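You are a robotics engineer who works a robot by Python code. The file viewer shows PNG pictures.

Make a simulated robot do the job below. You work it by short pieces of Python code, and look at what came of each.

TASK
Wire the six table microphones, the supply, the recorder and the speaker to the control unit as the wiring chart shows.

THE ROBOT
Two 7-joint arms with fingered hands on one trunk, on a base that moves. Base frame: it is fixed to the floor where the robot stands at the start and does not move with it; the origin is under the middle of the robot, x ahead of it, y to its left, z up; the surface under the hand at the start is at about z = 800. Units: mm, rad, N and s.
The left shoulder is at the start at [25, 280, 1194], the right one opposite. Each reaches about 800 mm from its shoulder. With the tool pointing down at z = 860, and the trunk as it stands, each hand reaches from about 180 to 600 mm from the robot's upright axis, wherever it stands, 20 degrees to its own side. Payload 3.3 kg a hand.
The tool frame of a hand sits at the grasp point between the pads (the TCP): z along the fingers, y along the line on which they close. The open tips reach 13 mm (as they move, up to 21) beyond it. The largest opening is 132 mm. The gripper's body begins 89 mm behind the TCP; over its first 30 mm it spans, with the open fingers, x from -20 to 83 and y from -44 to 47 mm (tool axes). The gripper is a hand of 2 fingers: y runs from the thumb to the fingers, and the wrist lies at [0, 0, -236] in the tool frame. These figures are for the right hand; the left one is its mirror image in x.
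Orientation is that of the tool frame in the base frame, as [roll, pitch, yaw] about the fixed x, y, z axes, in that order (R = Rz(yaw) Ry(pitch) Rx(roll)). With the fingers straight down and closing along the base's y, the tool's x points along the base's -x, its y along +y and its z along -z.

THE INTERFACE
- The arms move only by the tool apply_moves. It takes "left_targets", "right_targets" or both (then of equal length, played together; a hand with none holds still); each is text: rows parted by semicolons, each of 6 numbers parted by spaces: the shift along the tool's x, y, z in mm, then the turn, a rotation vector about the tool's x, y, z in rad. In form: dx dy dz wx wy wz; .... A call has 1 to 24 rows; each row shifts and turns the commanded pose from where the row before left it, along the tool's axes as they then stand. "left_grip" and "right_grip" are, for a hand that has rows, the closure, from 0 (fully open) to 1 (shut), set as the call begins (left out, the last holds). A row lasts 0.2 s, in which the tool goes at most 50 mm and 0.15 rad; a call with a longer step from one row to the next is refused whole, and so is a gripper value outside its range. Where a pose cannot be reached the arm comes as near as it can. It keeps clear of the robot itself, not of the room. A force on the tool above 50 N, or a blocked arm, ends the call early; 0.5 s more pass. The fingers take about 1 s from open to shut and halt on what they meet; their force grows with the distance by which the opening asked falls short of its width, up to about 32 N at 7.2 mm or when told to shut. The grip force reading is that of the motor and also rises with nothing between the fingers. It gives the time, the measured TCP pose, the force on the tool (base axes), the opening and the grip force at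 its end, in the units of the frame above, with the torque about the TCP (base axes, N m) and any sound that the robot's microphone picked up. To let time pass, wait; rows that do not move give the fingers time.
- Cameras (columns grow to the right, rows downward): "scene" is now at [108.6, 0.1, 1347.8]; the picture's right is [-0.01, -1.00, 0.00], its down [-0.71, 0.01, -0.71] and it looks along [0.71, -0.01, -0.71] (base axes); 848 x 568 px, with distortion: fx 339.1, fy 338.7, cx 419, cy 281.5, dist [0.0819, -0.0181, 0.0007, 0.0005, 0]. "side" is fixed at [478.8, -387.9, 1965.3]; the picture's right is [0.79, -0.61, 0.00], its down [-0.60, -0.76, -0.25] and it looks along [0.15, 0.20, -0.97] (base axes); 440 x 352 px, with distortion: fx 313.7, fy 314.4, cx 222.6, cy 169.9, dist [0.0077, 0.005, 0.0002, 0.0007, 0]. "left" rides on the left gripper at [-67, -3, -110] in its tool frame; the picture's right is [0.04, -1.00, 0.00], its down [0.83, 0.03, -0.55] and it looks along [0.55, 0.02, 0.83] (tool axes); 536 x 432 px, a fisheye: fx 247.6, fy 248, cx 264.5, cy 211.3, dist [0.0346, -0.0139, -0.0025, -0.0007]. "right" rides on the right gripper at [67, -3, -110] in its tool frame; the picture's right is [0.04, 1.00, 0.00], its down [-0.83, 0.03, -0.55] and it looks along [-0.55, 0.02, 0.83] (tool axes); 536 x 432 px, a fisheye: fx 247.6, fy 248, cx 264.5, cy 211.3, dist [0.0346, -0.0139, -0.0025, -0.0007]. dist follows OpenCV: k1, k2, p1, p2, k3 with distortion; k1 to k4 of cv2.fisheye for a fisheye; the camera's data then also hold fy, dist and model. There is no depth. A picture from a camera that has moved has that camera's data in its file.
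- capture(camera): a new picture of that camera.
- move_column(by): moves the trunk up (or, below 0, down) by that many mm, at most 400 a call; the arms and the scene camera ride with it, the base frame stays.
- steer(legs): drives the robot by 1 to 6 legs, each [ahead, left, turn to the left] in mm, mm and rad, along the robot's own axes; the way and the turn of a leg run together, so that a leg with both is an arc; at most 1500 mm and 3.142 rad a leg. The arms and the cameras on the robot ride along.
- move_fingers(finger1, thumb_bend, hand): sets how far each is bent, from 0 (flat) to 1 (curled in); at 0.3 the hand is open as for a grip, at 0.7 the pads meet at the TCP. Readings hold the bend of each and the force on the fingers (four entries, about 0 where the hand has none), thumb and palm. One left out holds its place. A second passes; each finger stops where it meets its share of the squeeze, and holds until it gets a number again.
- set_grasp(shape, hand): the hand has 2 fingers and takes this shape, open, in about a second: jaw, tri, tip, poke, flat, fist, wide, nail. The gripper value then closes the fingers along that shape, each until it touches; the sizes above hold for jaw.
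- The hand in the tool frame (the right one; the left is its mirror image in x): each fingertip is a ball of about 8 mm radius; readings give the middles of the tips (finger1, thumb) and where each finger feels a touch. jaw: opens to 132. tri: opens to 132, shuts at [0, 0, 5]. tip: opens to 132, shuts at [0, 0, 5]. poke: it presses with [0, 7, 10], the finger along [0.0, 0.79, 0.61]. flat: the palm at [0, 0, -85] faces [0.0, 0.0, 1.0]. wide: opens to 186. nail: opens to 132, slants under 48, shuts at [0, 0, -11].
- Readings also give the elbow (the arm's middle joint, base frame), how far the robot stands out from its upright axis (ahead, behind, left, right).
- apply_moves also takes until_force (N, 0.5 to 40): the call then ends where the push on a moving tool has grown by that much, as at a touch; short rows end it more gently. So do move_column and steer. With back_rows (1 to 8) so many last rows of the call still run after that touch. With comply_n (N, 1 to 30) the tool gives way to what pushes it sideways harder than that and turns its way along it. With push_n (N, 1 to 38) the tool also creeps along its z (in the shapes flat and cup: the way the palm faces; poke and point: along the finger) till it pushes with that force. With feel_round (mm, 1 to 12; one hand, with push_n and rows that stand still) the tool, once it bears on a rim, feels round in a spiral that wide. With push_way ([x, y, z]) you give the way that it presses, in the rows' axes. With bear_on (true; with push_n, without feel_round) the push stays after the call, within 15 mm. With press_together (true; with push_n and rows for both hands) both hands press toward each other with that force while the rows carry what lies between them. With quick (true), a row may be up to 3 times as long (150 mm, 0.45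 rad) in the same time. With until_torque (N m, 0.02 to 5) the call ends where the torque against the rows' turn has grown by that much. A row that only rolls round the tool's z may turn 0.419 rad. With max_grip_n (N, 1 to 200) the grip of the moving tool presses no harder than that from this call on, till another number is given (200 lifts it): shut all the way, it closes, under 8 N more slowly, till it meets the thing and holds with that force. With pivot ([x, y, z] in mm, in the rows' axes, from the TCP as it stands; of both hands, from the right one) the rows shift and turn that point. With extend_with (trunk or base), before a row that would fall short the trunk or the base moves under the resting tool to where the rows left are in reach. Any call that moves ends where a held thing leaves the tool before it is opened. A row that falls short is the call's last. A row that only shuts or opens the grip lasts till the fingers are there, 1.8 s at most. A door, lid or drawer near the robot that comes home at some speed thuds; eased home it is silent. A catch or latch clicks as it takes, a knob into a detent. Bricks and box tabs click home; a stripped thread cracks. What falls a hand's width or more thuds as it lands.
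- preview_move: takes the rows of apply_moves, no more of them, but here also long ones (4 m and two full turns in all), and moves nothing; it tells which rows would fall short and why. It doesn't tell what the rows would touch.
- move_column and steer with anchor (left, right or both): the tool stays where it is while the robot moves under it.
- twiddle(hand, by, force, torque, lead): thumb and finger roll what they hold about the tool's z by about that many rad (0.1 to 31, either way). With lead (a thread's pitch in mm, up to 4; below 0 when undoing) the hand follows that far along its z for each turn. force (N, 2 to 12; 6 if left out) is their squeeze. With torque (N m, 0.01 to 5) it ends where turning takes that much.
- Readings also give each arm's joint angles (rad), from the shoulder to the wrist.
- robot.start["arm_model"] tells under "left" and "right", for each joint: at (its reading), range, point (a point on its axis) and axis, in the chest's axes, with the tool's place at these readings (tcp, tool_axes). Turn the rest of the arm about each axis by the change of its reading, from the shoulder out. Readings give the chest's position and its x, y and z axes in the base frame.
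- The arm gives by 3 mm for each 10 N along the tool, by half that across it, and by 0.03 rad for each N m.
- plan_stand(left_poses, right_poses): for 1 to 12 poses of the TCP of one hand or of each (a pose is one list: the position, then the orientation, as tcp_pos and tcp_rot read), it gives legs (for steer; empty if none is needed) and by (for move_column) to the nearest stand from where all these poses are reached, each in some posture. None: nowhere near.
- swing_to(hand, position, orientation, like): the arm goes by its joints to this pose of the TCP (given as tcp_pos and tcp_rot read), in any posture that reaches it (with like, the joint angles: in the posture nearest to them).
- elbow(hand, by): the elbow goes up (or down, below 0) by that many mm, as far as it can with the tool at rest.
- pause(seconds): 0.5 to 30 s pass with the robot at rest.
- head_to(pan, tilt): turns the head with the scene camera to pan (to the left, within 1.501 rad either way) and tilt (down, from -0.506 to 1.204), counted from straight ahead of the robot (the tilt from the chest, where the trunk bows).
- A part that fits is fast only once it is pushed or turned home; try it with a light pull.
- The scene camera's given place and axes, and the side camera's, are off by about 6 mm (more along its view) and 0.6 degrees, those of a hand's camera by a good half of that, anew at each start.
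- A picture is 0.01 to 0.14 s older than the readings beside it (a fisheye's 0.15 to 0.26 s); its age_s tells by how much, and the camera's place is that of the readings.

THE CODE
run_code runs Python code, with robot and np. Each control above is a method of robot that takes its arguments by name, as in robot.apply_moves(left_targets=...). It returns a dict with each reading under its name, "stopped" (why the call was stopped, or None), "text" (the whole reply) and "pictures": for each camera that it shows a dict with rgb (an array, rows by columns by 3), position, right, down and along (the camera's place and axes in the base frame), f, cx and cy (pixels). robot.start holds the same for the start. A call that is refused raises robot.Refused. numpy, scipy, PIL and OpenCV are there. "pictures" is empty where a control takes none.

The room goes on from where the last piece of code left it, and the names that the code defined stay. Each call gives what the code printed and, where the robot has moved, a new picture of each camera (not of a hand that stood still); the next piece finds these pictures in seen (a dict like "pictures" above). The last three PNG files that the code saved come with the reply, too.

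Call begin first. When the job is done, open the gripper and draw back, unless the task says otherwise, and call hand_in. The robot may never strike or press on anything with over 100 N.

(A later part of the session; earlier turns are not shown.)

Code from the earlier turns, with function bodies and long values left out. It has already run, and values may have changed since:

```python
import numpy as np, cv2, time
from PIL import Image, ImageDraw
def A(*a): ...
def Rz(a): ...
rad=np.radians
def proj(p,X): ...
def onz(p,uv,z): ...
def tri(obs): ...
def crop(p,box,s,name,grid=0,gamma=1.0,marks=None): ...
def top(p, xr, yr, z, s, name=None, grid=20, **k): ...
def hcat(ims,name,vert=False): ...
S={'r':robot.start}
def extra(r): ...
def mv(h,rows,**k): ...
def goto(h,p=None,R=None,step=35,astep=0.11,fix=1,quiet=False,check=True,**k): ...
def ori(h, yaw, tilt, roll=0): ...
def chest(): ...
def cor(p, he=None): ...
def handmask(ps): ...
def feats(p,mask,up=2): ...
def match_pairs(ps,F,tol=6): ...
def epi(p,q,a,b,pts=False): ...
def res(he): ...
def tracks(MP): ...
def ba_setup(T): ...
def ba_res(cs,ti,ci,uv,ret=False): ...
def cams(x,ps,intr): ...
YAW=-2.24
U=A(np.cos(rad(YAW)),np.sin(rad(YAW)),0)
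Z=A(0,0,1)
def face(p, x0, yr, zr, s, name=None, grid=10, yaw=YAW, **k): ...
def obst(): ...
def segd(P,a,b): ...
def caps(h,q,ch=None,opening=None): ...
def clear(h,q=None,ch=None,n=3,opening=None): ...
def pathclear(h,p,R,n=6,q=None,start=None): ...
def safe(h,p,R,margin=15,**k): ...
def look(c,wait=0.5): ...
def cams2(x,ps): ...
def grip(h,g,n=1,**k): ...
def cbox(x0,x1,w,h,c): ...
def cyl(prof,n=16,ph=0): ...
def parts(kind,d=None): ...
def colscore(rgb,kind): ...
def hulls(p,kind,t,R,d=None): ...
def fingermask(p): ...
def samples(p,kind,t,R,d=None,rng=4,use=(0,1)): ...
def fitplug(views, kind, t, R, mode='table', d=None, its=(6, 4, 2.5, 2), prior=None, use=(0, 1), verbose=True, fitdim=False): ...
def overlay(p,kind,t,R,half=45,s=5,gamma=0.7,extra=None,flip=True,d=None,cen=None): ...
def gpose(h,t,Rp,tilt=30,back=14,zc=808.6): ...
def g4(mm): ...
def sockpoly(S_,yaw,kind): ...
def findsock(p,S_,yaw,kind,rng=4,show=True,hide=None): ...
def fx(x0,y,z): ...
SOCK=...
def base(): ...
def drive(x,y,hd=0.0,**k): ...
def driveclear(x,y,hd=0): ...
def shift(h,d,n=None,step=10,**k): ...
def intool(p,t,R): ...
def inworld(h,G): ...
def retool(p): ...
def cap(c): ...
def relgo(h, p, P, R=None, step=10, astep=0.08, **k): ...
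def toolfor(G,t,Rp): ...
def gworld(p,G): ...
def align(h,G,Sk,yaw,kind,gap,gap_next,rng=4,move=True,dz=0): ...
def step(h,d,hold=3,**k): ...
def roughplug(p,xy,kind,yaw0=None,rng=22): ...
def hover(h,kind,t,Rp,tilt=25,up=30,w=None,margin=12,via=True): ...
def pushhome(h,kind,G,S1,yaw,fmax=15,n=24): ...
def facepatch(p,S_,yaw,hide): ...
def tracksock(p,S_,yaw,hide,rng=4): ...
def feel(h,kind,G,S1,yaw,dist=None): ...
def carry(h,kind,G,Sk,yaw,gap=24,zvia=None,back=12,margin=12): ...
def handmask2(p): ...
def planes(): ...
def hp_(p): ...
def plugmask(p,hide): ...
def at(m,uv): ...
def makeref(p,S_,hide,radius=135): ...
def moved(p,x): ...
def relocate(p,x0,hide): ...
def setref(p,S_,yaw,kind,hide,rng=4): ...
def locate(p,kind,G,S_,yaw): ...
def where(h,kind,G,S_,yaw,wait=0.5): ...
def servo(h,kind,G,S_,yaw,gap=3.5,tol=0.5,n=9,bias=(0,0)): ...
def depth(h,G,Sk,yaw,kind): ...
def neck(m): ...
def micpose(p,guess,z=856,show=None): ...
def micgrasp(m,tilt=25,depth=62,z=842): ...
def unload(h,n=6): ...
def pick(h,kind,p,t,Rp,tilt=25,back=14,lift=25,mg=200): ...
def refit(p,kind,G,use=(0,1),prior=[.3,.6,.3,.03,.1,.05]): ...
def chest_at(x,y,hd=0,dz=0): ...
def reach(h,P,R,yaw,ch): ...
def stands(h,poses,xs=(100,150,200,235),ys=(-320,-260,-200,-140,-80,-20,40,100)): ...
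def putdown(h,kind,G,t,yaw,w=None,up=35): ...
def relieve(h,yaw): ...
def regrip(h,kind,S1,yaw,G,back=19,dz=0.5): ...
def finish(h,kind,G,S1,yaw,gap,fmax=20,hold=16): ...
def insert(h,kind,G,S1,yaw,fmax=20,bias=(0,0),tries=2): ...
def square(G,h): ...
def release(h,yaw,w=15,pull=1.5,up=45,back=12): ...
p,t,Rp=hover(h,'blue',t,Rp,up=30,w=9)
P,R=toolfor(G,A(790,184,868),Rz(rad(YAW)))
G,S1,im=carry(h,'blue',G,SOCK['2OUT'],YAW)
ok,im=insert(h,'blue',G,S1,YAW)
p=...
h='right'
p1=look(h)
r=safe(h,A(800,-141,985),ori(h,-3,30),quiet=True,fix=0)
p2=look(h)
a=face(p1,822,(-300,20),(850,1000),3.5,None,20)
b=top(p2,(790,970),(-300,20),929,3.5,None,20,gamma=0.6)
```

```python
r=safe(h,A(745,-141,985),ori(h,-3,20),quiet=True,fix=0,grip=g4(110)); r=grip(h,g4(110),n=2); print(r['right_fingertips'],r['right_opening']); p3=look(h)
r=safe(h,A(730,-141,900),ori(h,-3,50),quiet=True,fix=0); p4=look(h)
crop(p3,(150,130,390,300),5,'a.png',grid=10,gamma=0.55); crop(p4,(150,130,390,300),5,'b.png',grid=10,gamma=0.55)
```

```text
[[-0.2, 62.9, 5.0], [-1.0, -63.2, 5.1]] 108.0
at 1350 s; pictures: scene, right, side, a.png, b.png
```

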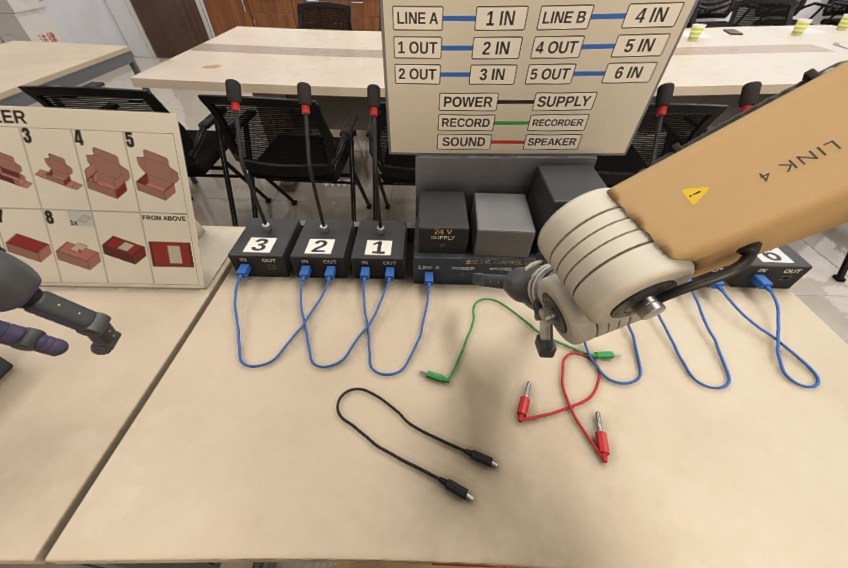

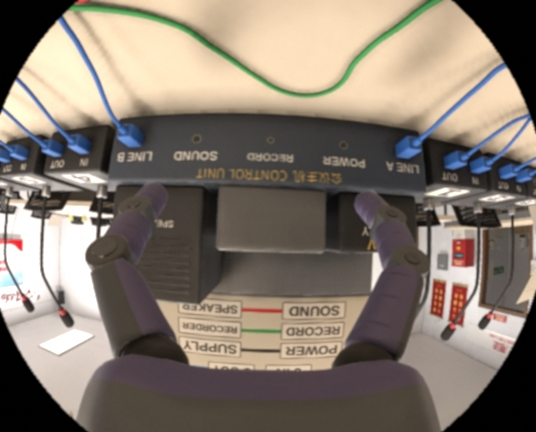

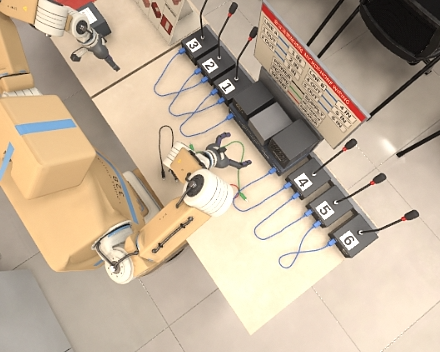

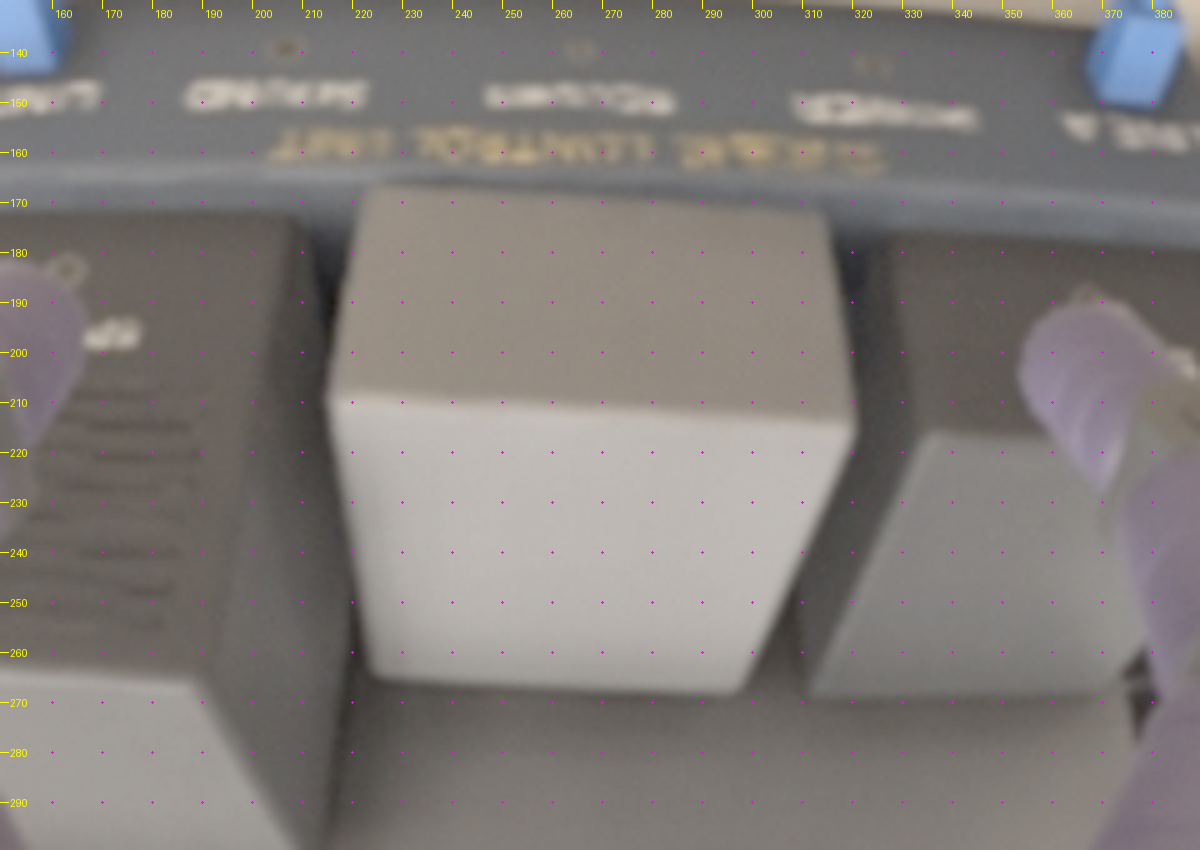

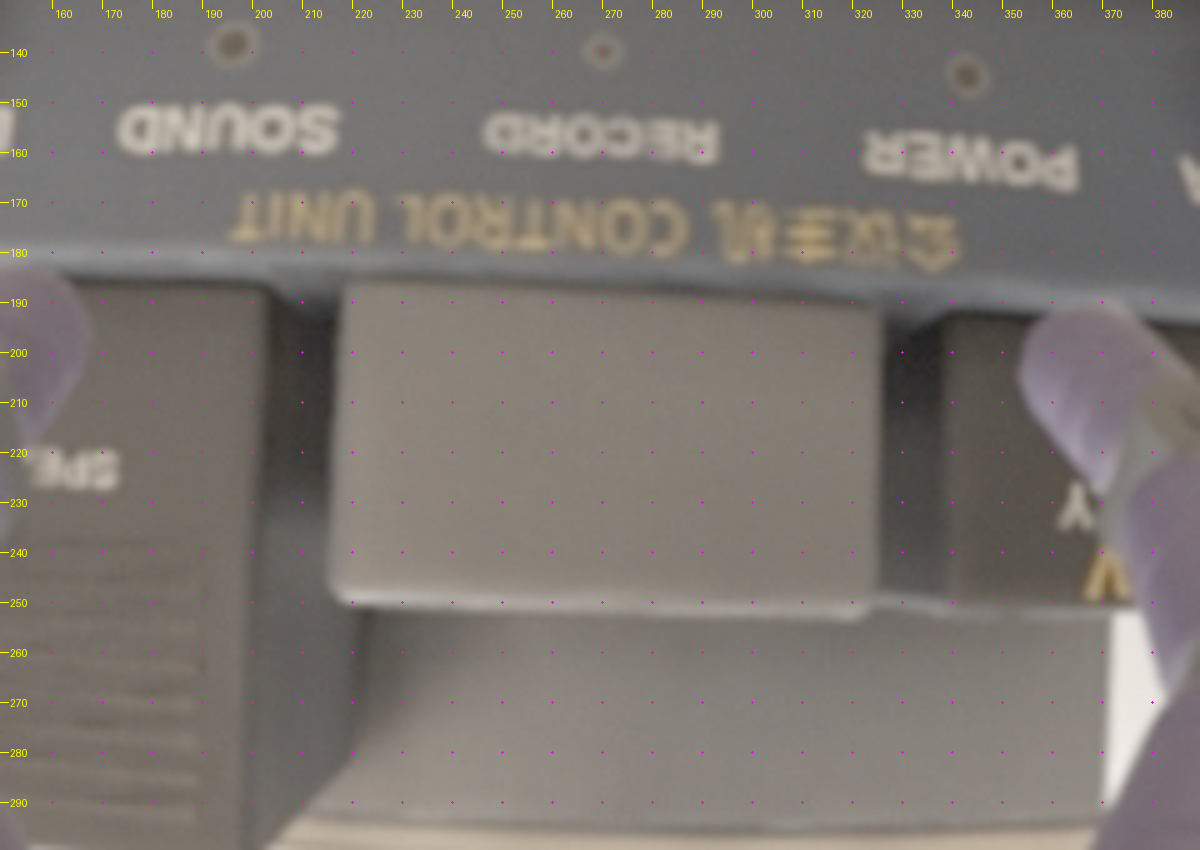

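```python
pts={'rec top R':((215,209),(215.5,249.5)),'rec top L':((321,214.7),(324.5,252.3)),'rec bot R':((222.5,166.7),(218,185.8)),'rec bot L':((314.5,172.3),(326,191)),
'sup top R':((334,215.8),(339,250.3)),'sup bot R':((327.5,176),(338,192)),'spk bot L':((207.5,172),(203,186.3)),
'SOUND':((206.5,139.2),(196,138.5)),'RECORD':((265.7,139.5),(270,139.8)),'POWER':((324,142.7),(343,144.7))}
for k,(a,b) in pts.items(): print(k,tri([(p3,a),(p4,b)]))
for k,a in {'rec back R':(223.5,265.3),'rec back L':(297.5,268.3),'sup back R':(311.5,268.6)}.items(): print(k,onz(p3,a,931.5),onz(p3,a,929))
print(p3['position'],p4['position'])
```

```text
rec top R (array([ 816.46, -185.27,  932.74]), [array([-0.5, -0. ]), array([ 0.5, -0. ])])
rec top L (array([825.58, -87.87, 932.38]), [array([-0.4,  0. ]), array([0.4, 0. ])])
rec bot R (array([ 817.86, -186.05,  875.74]), [array([-0.7, -0.1]), array([ 0.9, -0. ])])
rec bot L (array([826.44, -87.28, 875.65]), [array([-0.1,  0. ]), array([0.1, 0. ])])
sup top R (array([829.85, -73.53, 930.53]), [array([ 0.2, -0. ]), array([-0.2, -0. ])])
sup bot R (array([832.8 , -72.73, 874.81]), [array([-1.1,  0.1]), array([1.2, 0.1])])
spk bot L (array([ 826.41, -203.45,  874.65]), [array([0., 0.]), array([-0.,  0.])])
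SOUND (array([ 814.33, -210.78,  830.76]), [array([-0.4, -0.1]), array([0.5, 0. ])])
RECORD (array([ 816.96, -140.67,  830.9 ]), [array([-0.4,  0. ]), array([0.6, 0. ])])
POWER (array([820.7 , -70.76, 830.46]), [array([-0.1,  0. ]), array([0.1, 0. ])])
rec back R [ 943.6  -197.33  931.5 ] [ 949.26 -198.49  929.  ]
rec back L [951.44 -97.57 931.5 ] [957.25 -96.88 929.  ]
sup back R [953.21 -78.03 931.5 ] [959.05 -76.97 929.  ]
[ 640.17 -134.73 1065.48] [ 602.03 -137.72  921.99]
at 1350 s; pictures: none, as the robot has not moved
```

```python
R=ori(h,-3,48)
r=safe(h,A(760,-130,965),R,quiet=True,fix=0,grip=g4(2)); r=grip(h,g4(2),n=3)
r=safe(h,A(885,-132,955)-5*R[:,2],R,quiet=True,fix=0,margin=5,step=15,until_force=5); extra(r); print(clear(h))
r=shift(h,-Z*20,step=2,until_force=3); p=look(h); print(r['stopped'],p['tcp']+5*p['R'][:,2],S['r']['right_contact_force'],S['r'].get('right_touch'))
a=crop(p,(140,60,400,300),3,None,gamma=.6)
Rt=p['R'].T
r=mv(h,[np.zeros(6)]*5,push_n=12,push_way=list(Rt@A(0,0,-1))); print(r['right_tcp_pos'],r['right_contact_force'],r.get('right_touch'),r['right_fingertips'])
r=mv(h,[np.r_[Rt@(-U*2.5),0,0,0]]*6,push_n=12,push_way=list(Rt@A(0,0,-1))); extra(r); print(r['right_tcp_pos'],r['right_contact_force'])
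p=look(h); b=crop(p,(140,60,400,300),3,None,gamma=.6); hcat([a,b],'a.png')
```

```text
[(39, 'f2', 'speaker'), (77, 'f1', 'chart'), (198, 'f1', 'neck1')]
stopped in row 9 (right hand): the force on the tool changed by as much as was asked; the commanded pose now lies on the row's line, as far along as the tool got [ 883.42 -129.15  940.69] [-0.1, -0.5, 1.5] [[-0.4, 9.1, 5.2], [0.6, -7.0, 4.3]]
[880.6, -128.0, 944.6] [-1.7, -1.3, 12.2] None [[0.1, 4.1, 5.3], [-0.1, -4.9, 2.7]]
[867.8, -128.4, 944.9] [6.5, 0.8, 10.8]
at 1365 s; pictures: scene, right, side, a.png
```

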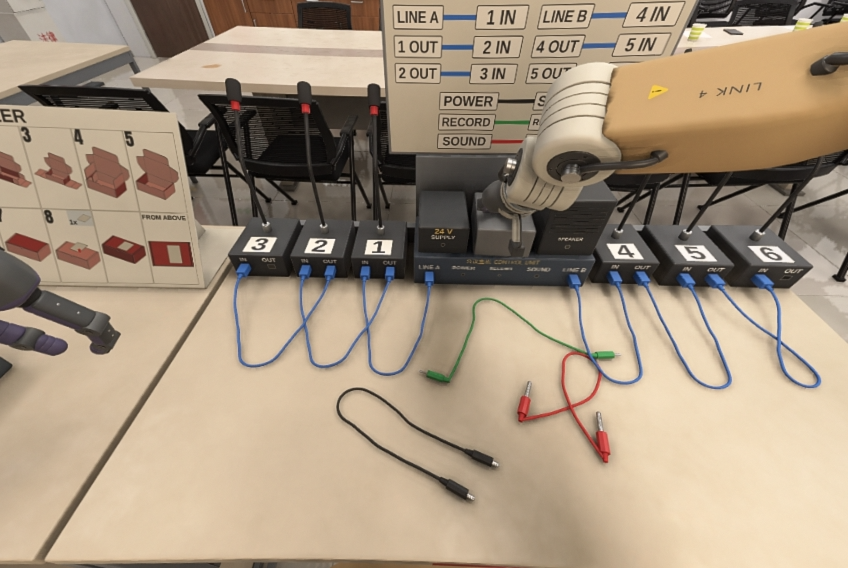

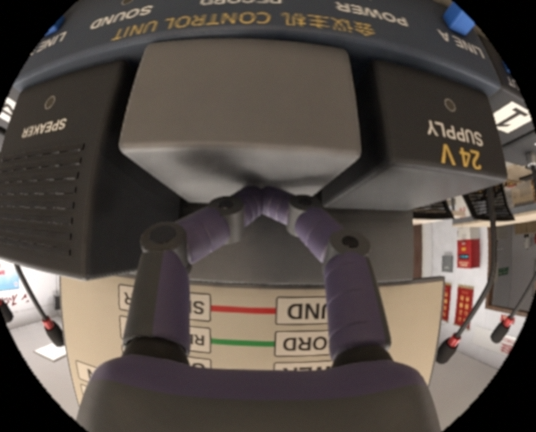

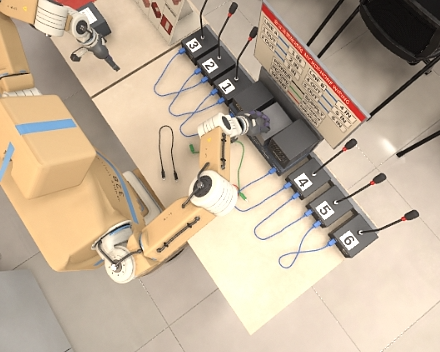

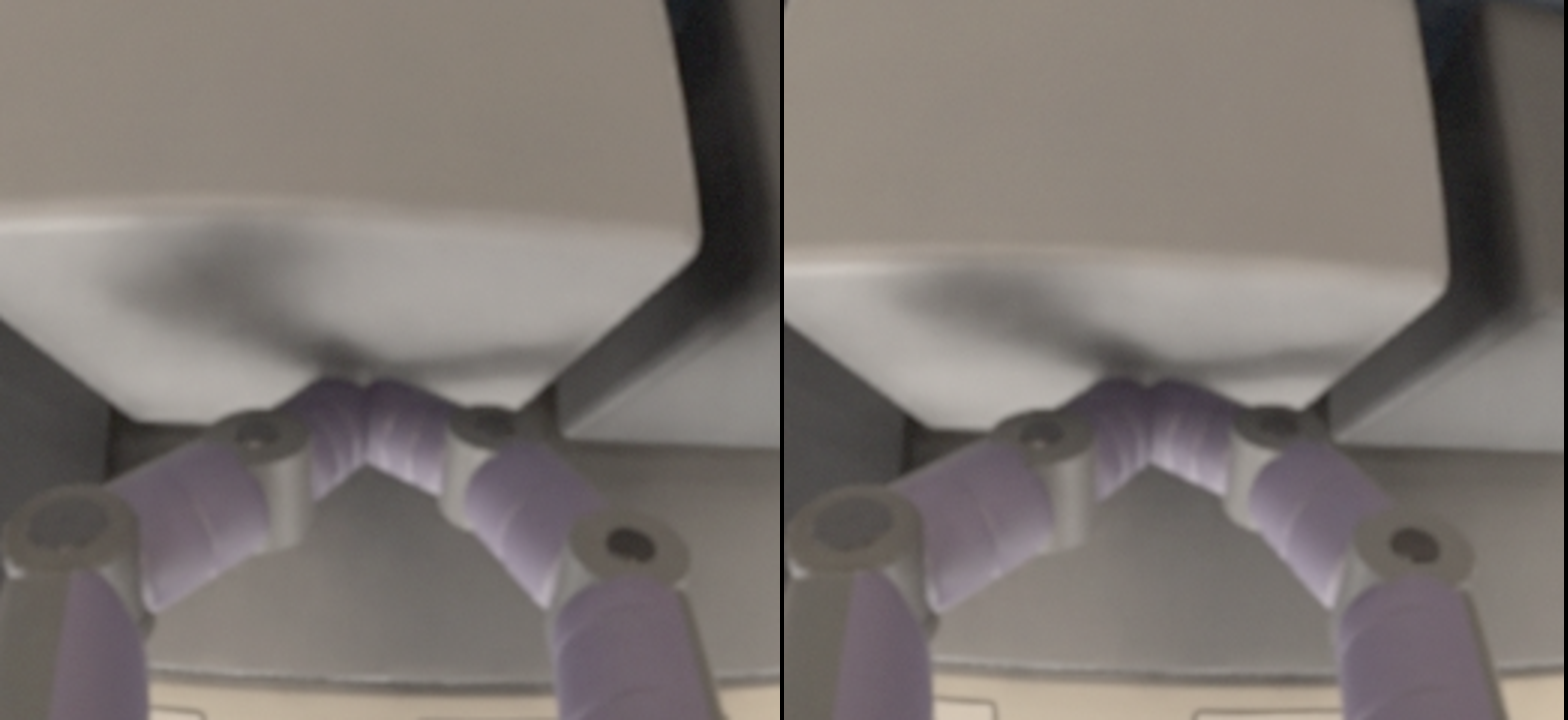

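```python
r=shift(h,A(0,0,15),step=5); R=ori(h,-2.3,48)
r=goto(h,A(775,-138,965),R,quiet=True,fix=0); r=grip(h,g4(104),n=3)
r=goto(h,A(785,-138,908),R,quiet=True,fix=0); p=look(h); print(S['r']['right_fingertips'],S['r']['right_opening'],p['tcp'])
face(p,821,(-230,-50),(860,950),6,'a.png',10,yaw=-5.2,gamma=.6)
```

```text
[[0.4, 59.0, 4.7], [-0.1, -60.8, 5.0]] 99.5 [ 784.22 -137.09  910.36]
at 1374 s; pictures: scene, right, side, a.png
```

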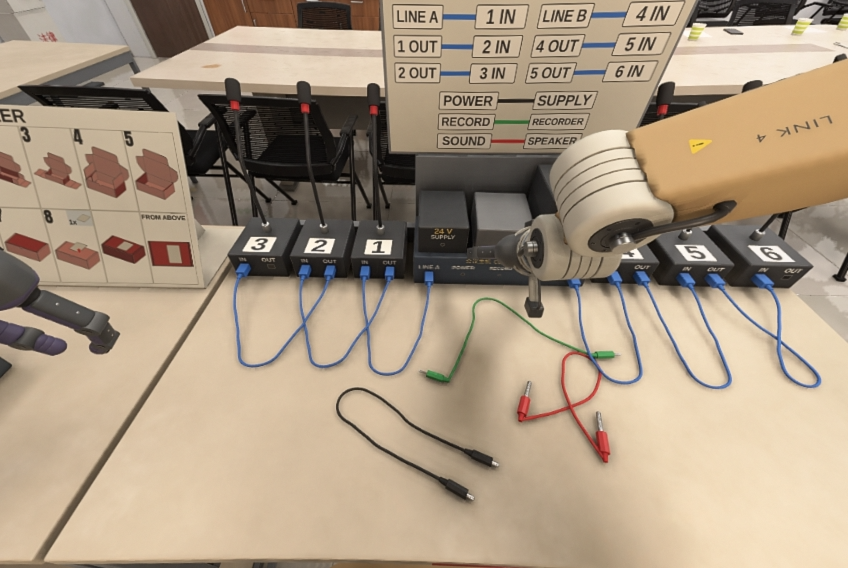

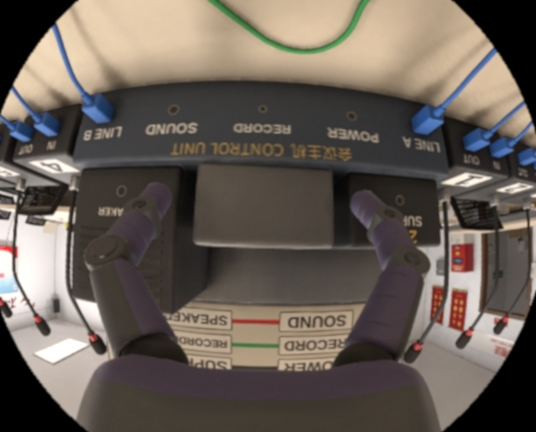

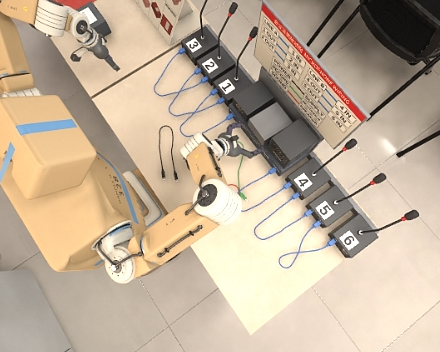

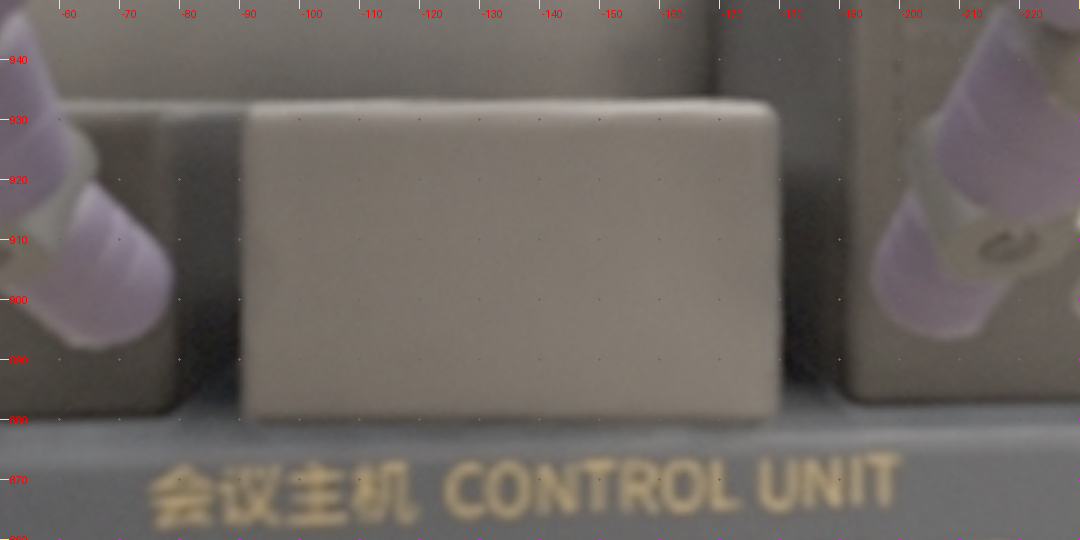

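```python
RC=np.array([[817,-185.7,932.5],[826,-87.6,932.5],[826,-87.6,875.5],[817,-185.7,875.5],[817,-185.7,932.5]])
def outl(p,polys,box,s):
    im=crop(p,box,s,None,gamma=.6); d=ImageDraw.Draw(im)
    for P in polys:
        P=np.vstack([np.linspace(a,b,8) for a,b in zip(P[:-1],P[1:])]); uv=proj(p,P); d.line([((u-box[0]+.5)*s,(v-box[1]+.5)*s) for u,v in uv],fill=(255,0,255))
    return im
NB=[np.array([[831,-73,875],[831,-73,930.]]),np.array([[826.4,-203.5,875],[826.4,-203.5,980.]])]
a=outl(p,[RC]+NB,(130,130,400,280),4)
tm=np.mean(S['r']['right_fingertips'],0); print(tm)
r=relgo(h,p,A(812,-138.3,904)-R@tm,R,step=6,until_force=4); p=look(h); print(r['stopped'],[p['tcp']+p['R']@np.array(q) for q in S['r']['right_fingertips']])
b=outl(p,[RC]+NB,(130,130,400,280),4); hcat([a,b],'a.png',vert=True)
```

```text
[ 0.15 -0.9   4.85]
None [array([812.93, -76.45, 902.05]), array([ 808.75, -196.18,  902.  ])]
at 1376 s; pictures: scene, right, side, a.png
```

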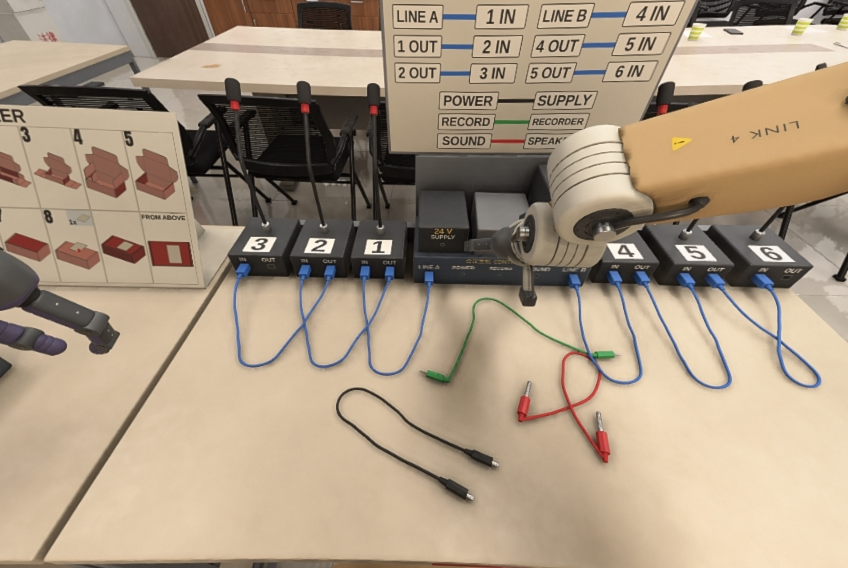

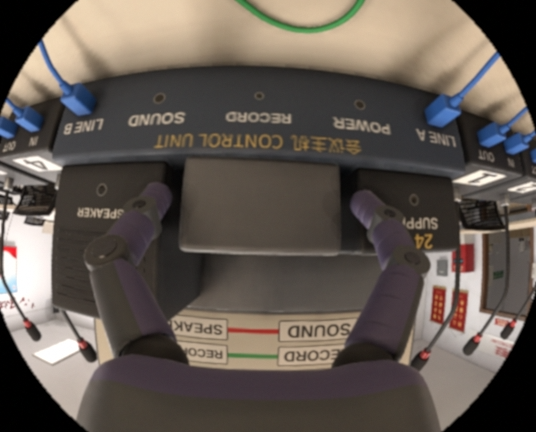

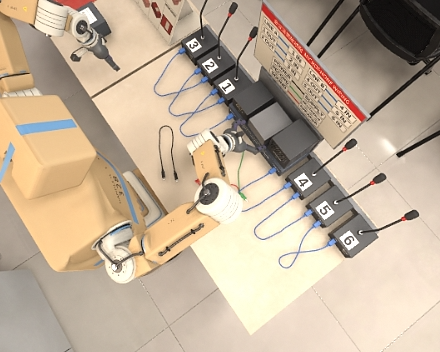

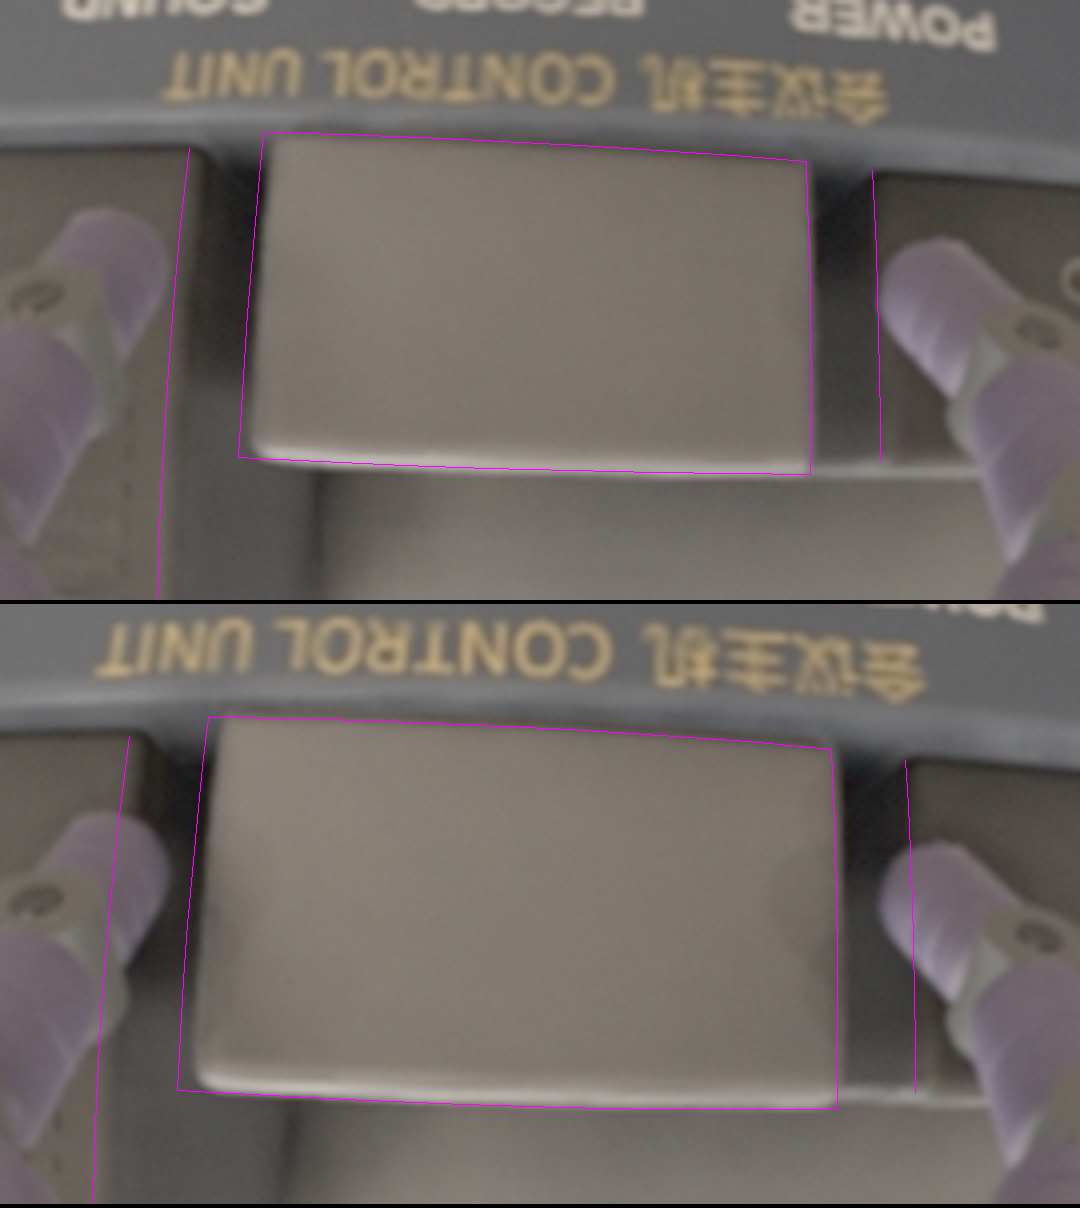

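```python
r=grip(h,g4(100),n=3); print(r['right_fingertips'],r['right_opening'])
r=shift(h,U*20,step=1.5,until_force=3.5); p=look(h); print(r['stopped'],[p['tcp']+p['R']@np.array(q) for q in S['r']['right_fingertips']],S['r']['right_contact_force'],S['r'].get('right_touch'),S['r']['right_finger forces'])
a=outl(p,[RC]+NB,(130,130,400,280),4); a.save('a.png')
```

```text
[[0.7, 57.8, 4.9], [-0.1, -58.7, 5.5]] 100.5
stopped in row 8 (right hand): the force on the tool changed by as much as was asked; the commanded pose now lies on the row's line, as far along as the tool got [array([820.76, -78.8 , 902.25]), array([ 814.82, -195.75,  902.99])] [-1.5, -0.5, 1.0] [None, [-4.9, -64.2, 12.9]] [0.0, 0.1, 0.1, 0.0, 1.2, 0.0]
at 1379 s; pictures: scene, right, side, a.png
```

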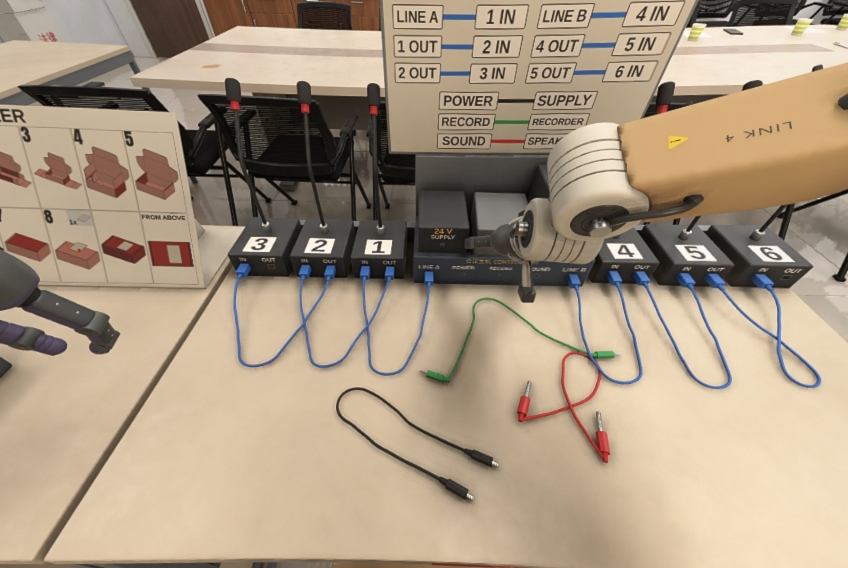

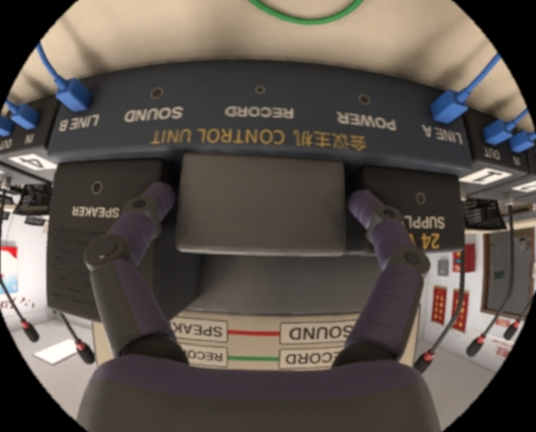

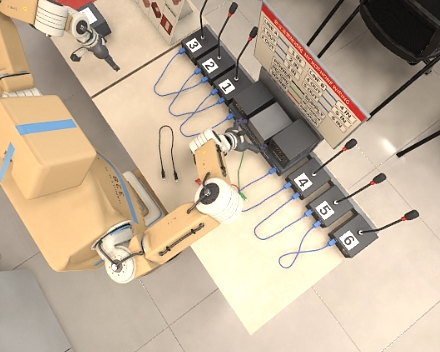

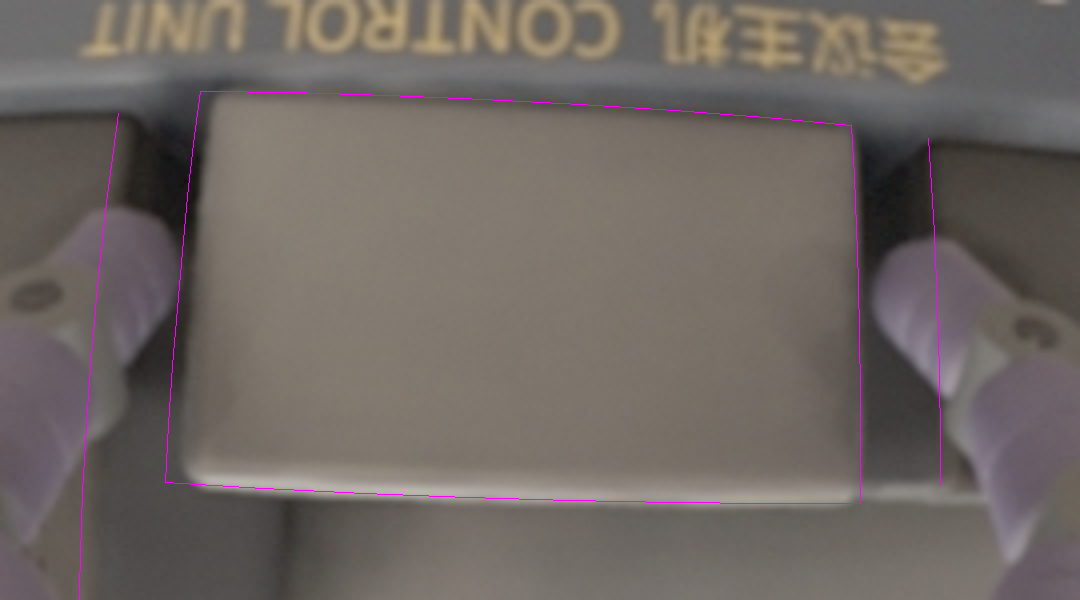

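```python
r=shift(h,-U*3); r=grip(h,g4(96.5),n=3); print(r['right_fingertips'],r['right_opening'])
p=look(h); tm=np.mean(S['r']['right_fingertips'],0); c=p['tcp']+p['R']@tm; print(c)
r=shift(h,A(0,-135.8-c[1],0))
r=shift(h,U*18,step=1.5,until_force=3.5); p=look(h); print(r['stopped'],[p['tcp']+p['R']@np.array(q) for q in S['r']['right_fingertips']],S['r']['right_contact_force'],S['r'].get('right_touch'),S['r']['right_finger forces'])
a=outl(p,[RC]+NB,(130,130,400,280),4); a.save('a.png')
```

```text
[[0.1, 56.0, 5.3], [0.0, -57.0, 3.7]] 95.8
[ 814.4  -137.59  902.67]
stopped in row 5 (right hand): the force on the tool changed by as much as was asked; the commanded pose now lies on the row's line, as far along as the tool got [array([822.42, -79.62, 902.46]), array([ 818.51, -192.25,  902.31])] [0.1, -1.4, -0.4] [None, [-0.6, -49.7, 4.7]] [0.2, 0.1, 0.0, 0.0, 2.1, 0.0]
at 1384 s; pictures: scene, right, side, a.png
```

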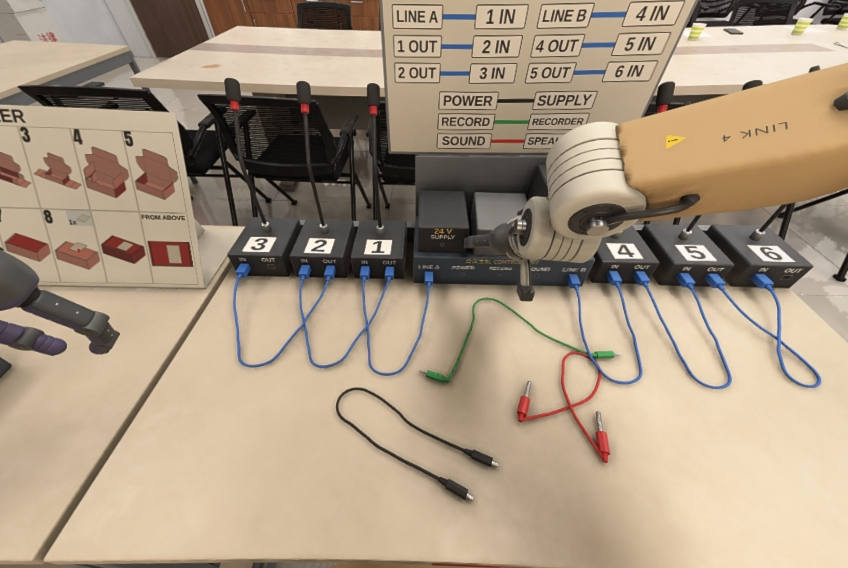

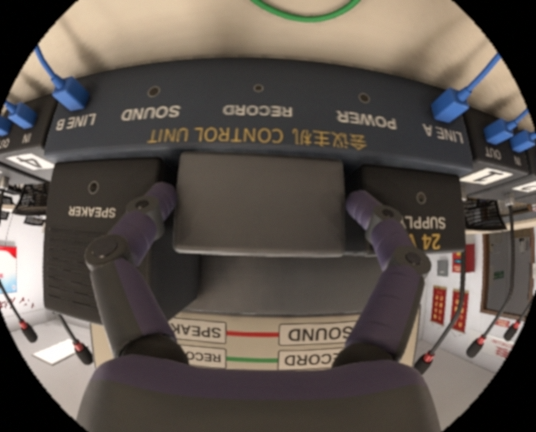

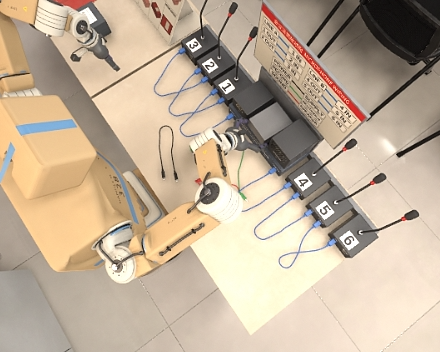

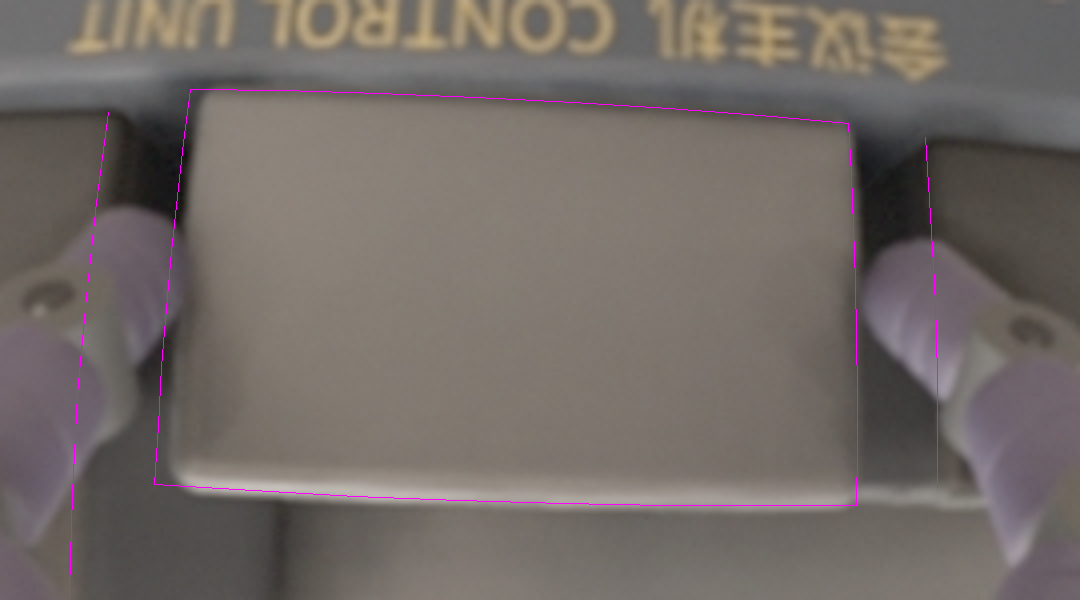

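```python
th=p['tcp']+p['R']@np.array(S['r']['right_fingertips'][1]); dR=Rz(rad(-2.8))
r=relgo(h,p,th+dR@(p['tcp']-th),dR@p['R'],step=1.5,astep=0.012,until_force=6); p=look(h); print(r['stopped'],[p['tcp']+p['R']@np.array(q) for q in S['r']['right_fingertips']],S['r']['right_contact_force'],S['r'].get('right_touch'),S['r']['right_finger forces'])
r=shift(h,U*5,step=1,until_force=6); p=look(h); print(r['stopped'],[p['tcp']+p['R']@np.array(q) for q in S['r']['right_fingertips']],S['r']['right_contact_force'],S['r'].get('right_touch'),S['r']['right_finger forces'])
a=outl(p,[RC]+NB,(130,130,400,280),4); a.save('a.png')
```

```text
stopped in row 3 (right hand): the force on the tool changed by as much as was asked; the commanded pose now lies on the row's line, as far along as the tool got [array([821.28, -80.72, 901.1 ]), array([ 816.42, -193.32,  901.39])] [-0.5, -2.3, -0.4] [[-4.5, 57.0, 8.1], [-1.0, -50.1, 5.0]] [2.5, 0.0, 0.1, 0.0, 2.6, 0.0]
stopped in row 5 (right hand): the force on the tool changed by as much as was asked; the commanded pose now lies on the row's line, as far along as the tool got [array([821.62, -78.8 , 901.41]), array([ 814.98, -192.71,  902.01])] [-1.0, -2.5, -0.9] [[-3.9, 58.4, 7.8], [-0.5, -50.7, 4.9]] [3.1, 0.0, 0.0, 0.1, 2.8, 0.0]
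at 1388 s; pictures: scene, side, a.png
```

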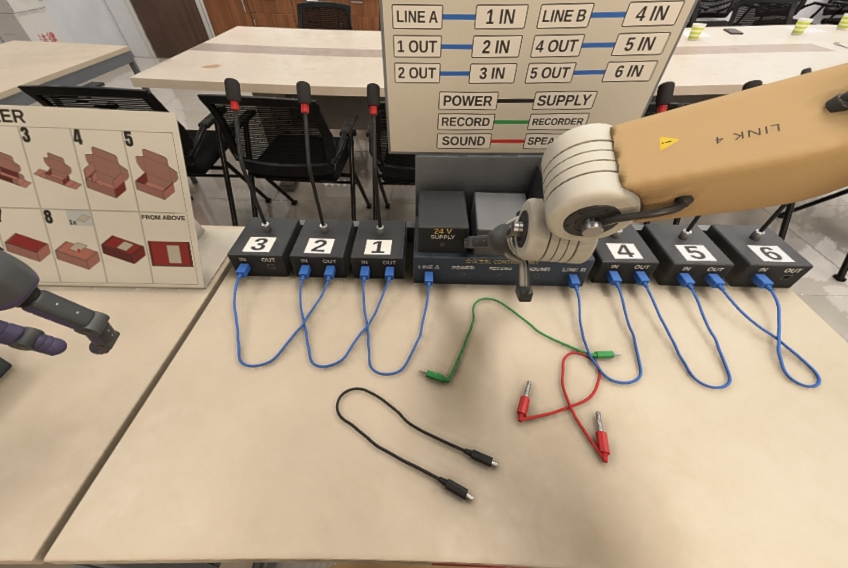

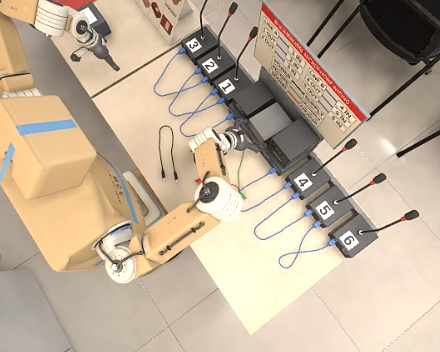

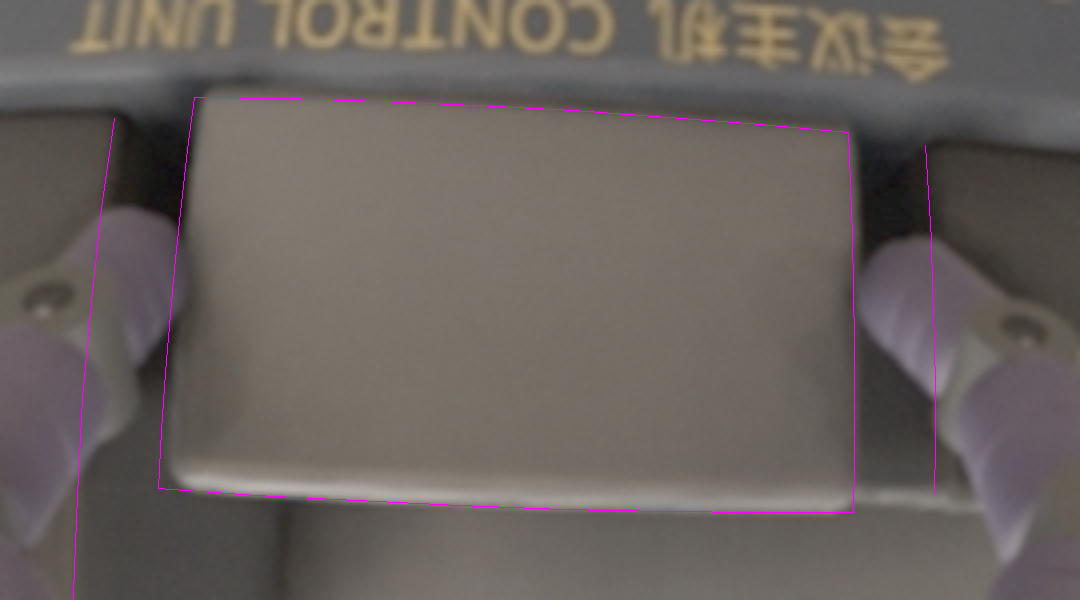

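```python
r=grip(h,1.0,n=5,max_grip_n=20); print(r['right_opening'],r['right_gripper_force'],r['right_fingertips'],r.get('right_touch'),r['right_finger forces'],r['right_contact_force'])
ur=Rz(rad(-4))[:,0]
for i in range(3):
    r=shift(h,-ur*4,step=1.5,until_force=15); extra(r); print(r['right_opening'],r['right_gripper_force'],r.get('right_touch'),r['right_contact_force'])
    if r['stopped'] or r['right_opening']<88: break
p=look(h); a=outl(p,[RC]+NB,(130,130,400,280),4); a.save('a.png')
```

```text
84.9 19.4 [[0.1, 50.7, 5.5], [-0.4, -52.5, 4.9]] [[-2.8, 51.9, 14.2], [0.1, -47.7, 5.2]] [20.3, 0.0, 0.0, 0.1, 18.3, 0.0] [-3.5, -0.7, -0.1]
85.0 19.9 [[-2.3, 52.0, 13.9], [-0.5, -46.6, 4.6]] [1.9, -1.5, 0.5]
at 1390 s; pictures: scene, right, side, a.png
```

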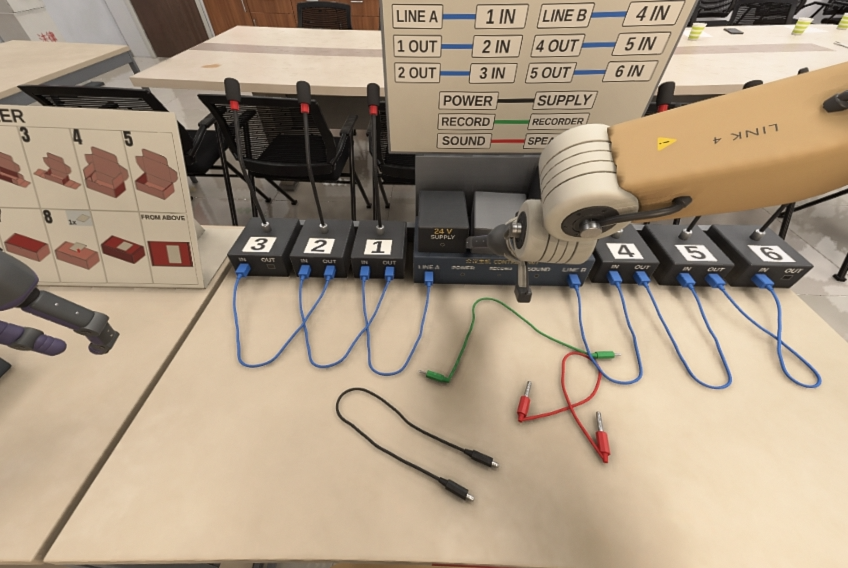

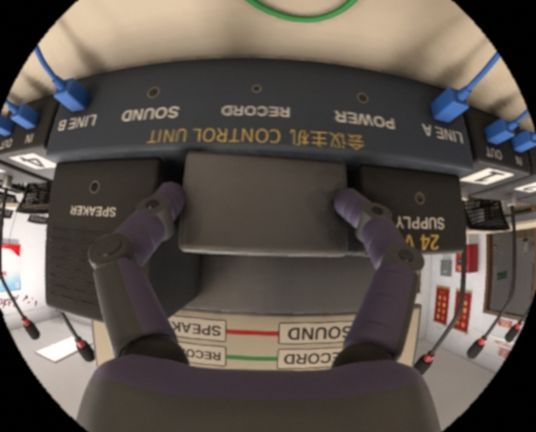

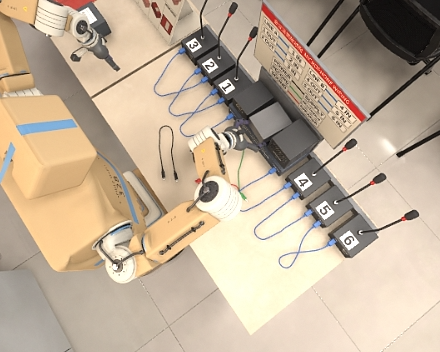

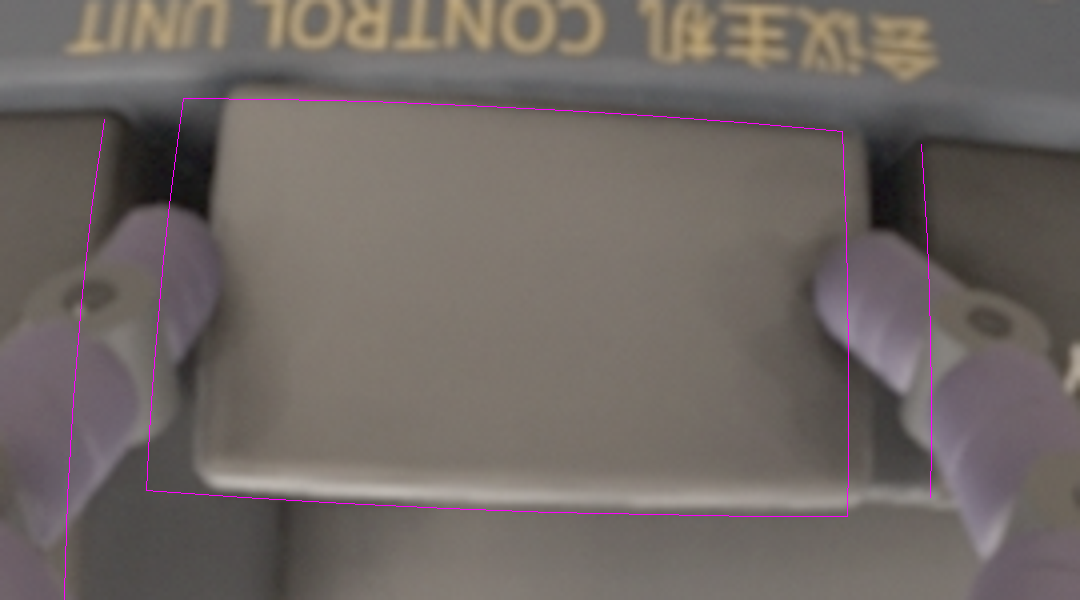

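```python
for i in range(4):
    r=shift(h,-ur*4,step=1.5,until_force=15); extra(r); print(r['right_opening'],r['right_gripper_force'],r.get('right_touch'),r['right_contact_force'])
    if r['stopped'] or r['right_opening']<80: break
p=look(h); print(p['tcp']); a=outl(p,[RC]+NB,(130,130,400,280),4); a.save('a.png')
```

```text
85.1 19.5 [[-1.9, 52.6, 13.7], [0.4, -45.8, 4.8]] [3.3, -0.1, -0.3]
85.8 20.0 [[-2.6, 52.6, 14.0], [-0.1, -45.8, 5.8]] [5.9, 0.3, -0.9]
86.1 20.2 [[-3.4, 52.7, 14.5], [0.0, -45.6, 5.1]] [5.4, 0.2, -0.8]
86.0 20.2 [[-2.9, 52.5, 14.7], [0.2, -46.1, 5.5]] [5.1, -0.8, -1.0]
[ 797.88 -134.09  905.52]
at 1395 s; pictures: scene, right, side, a.png
```

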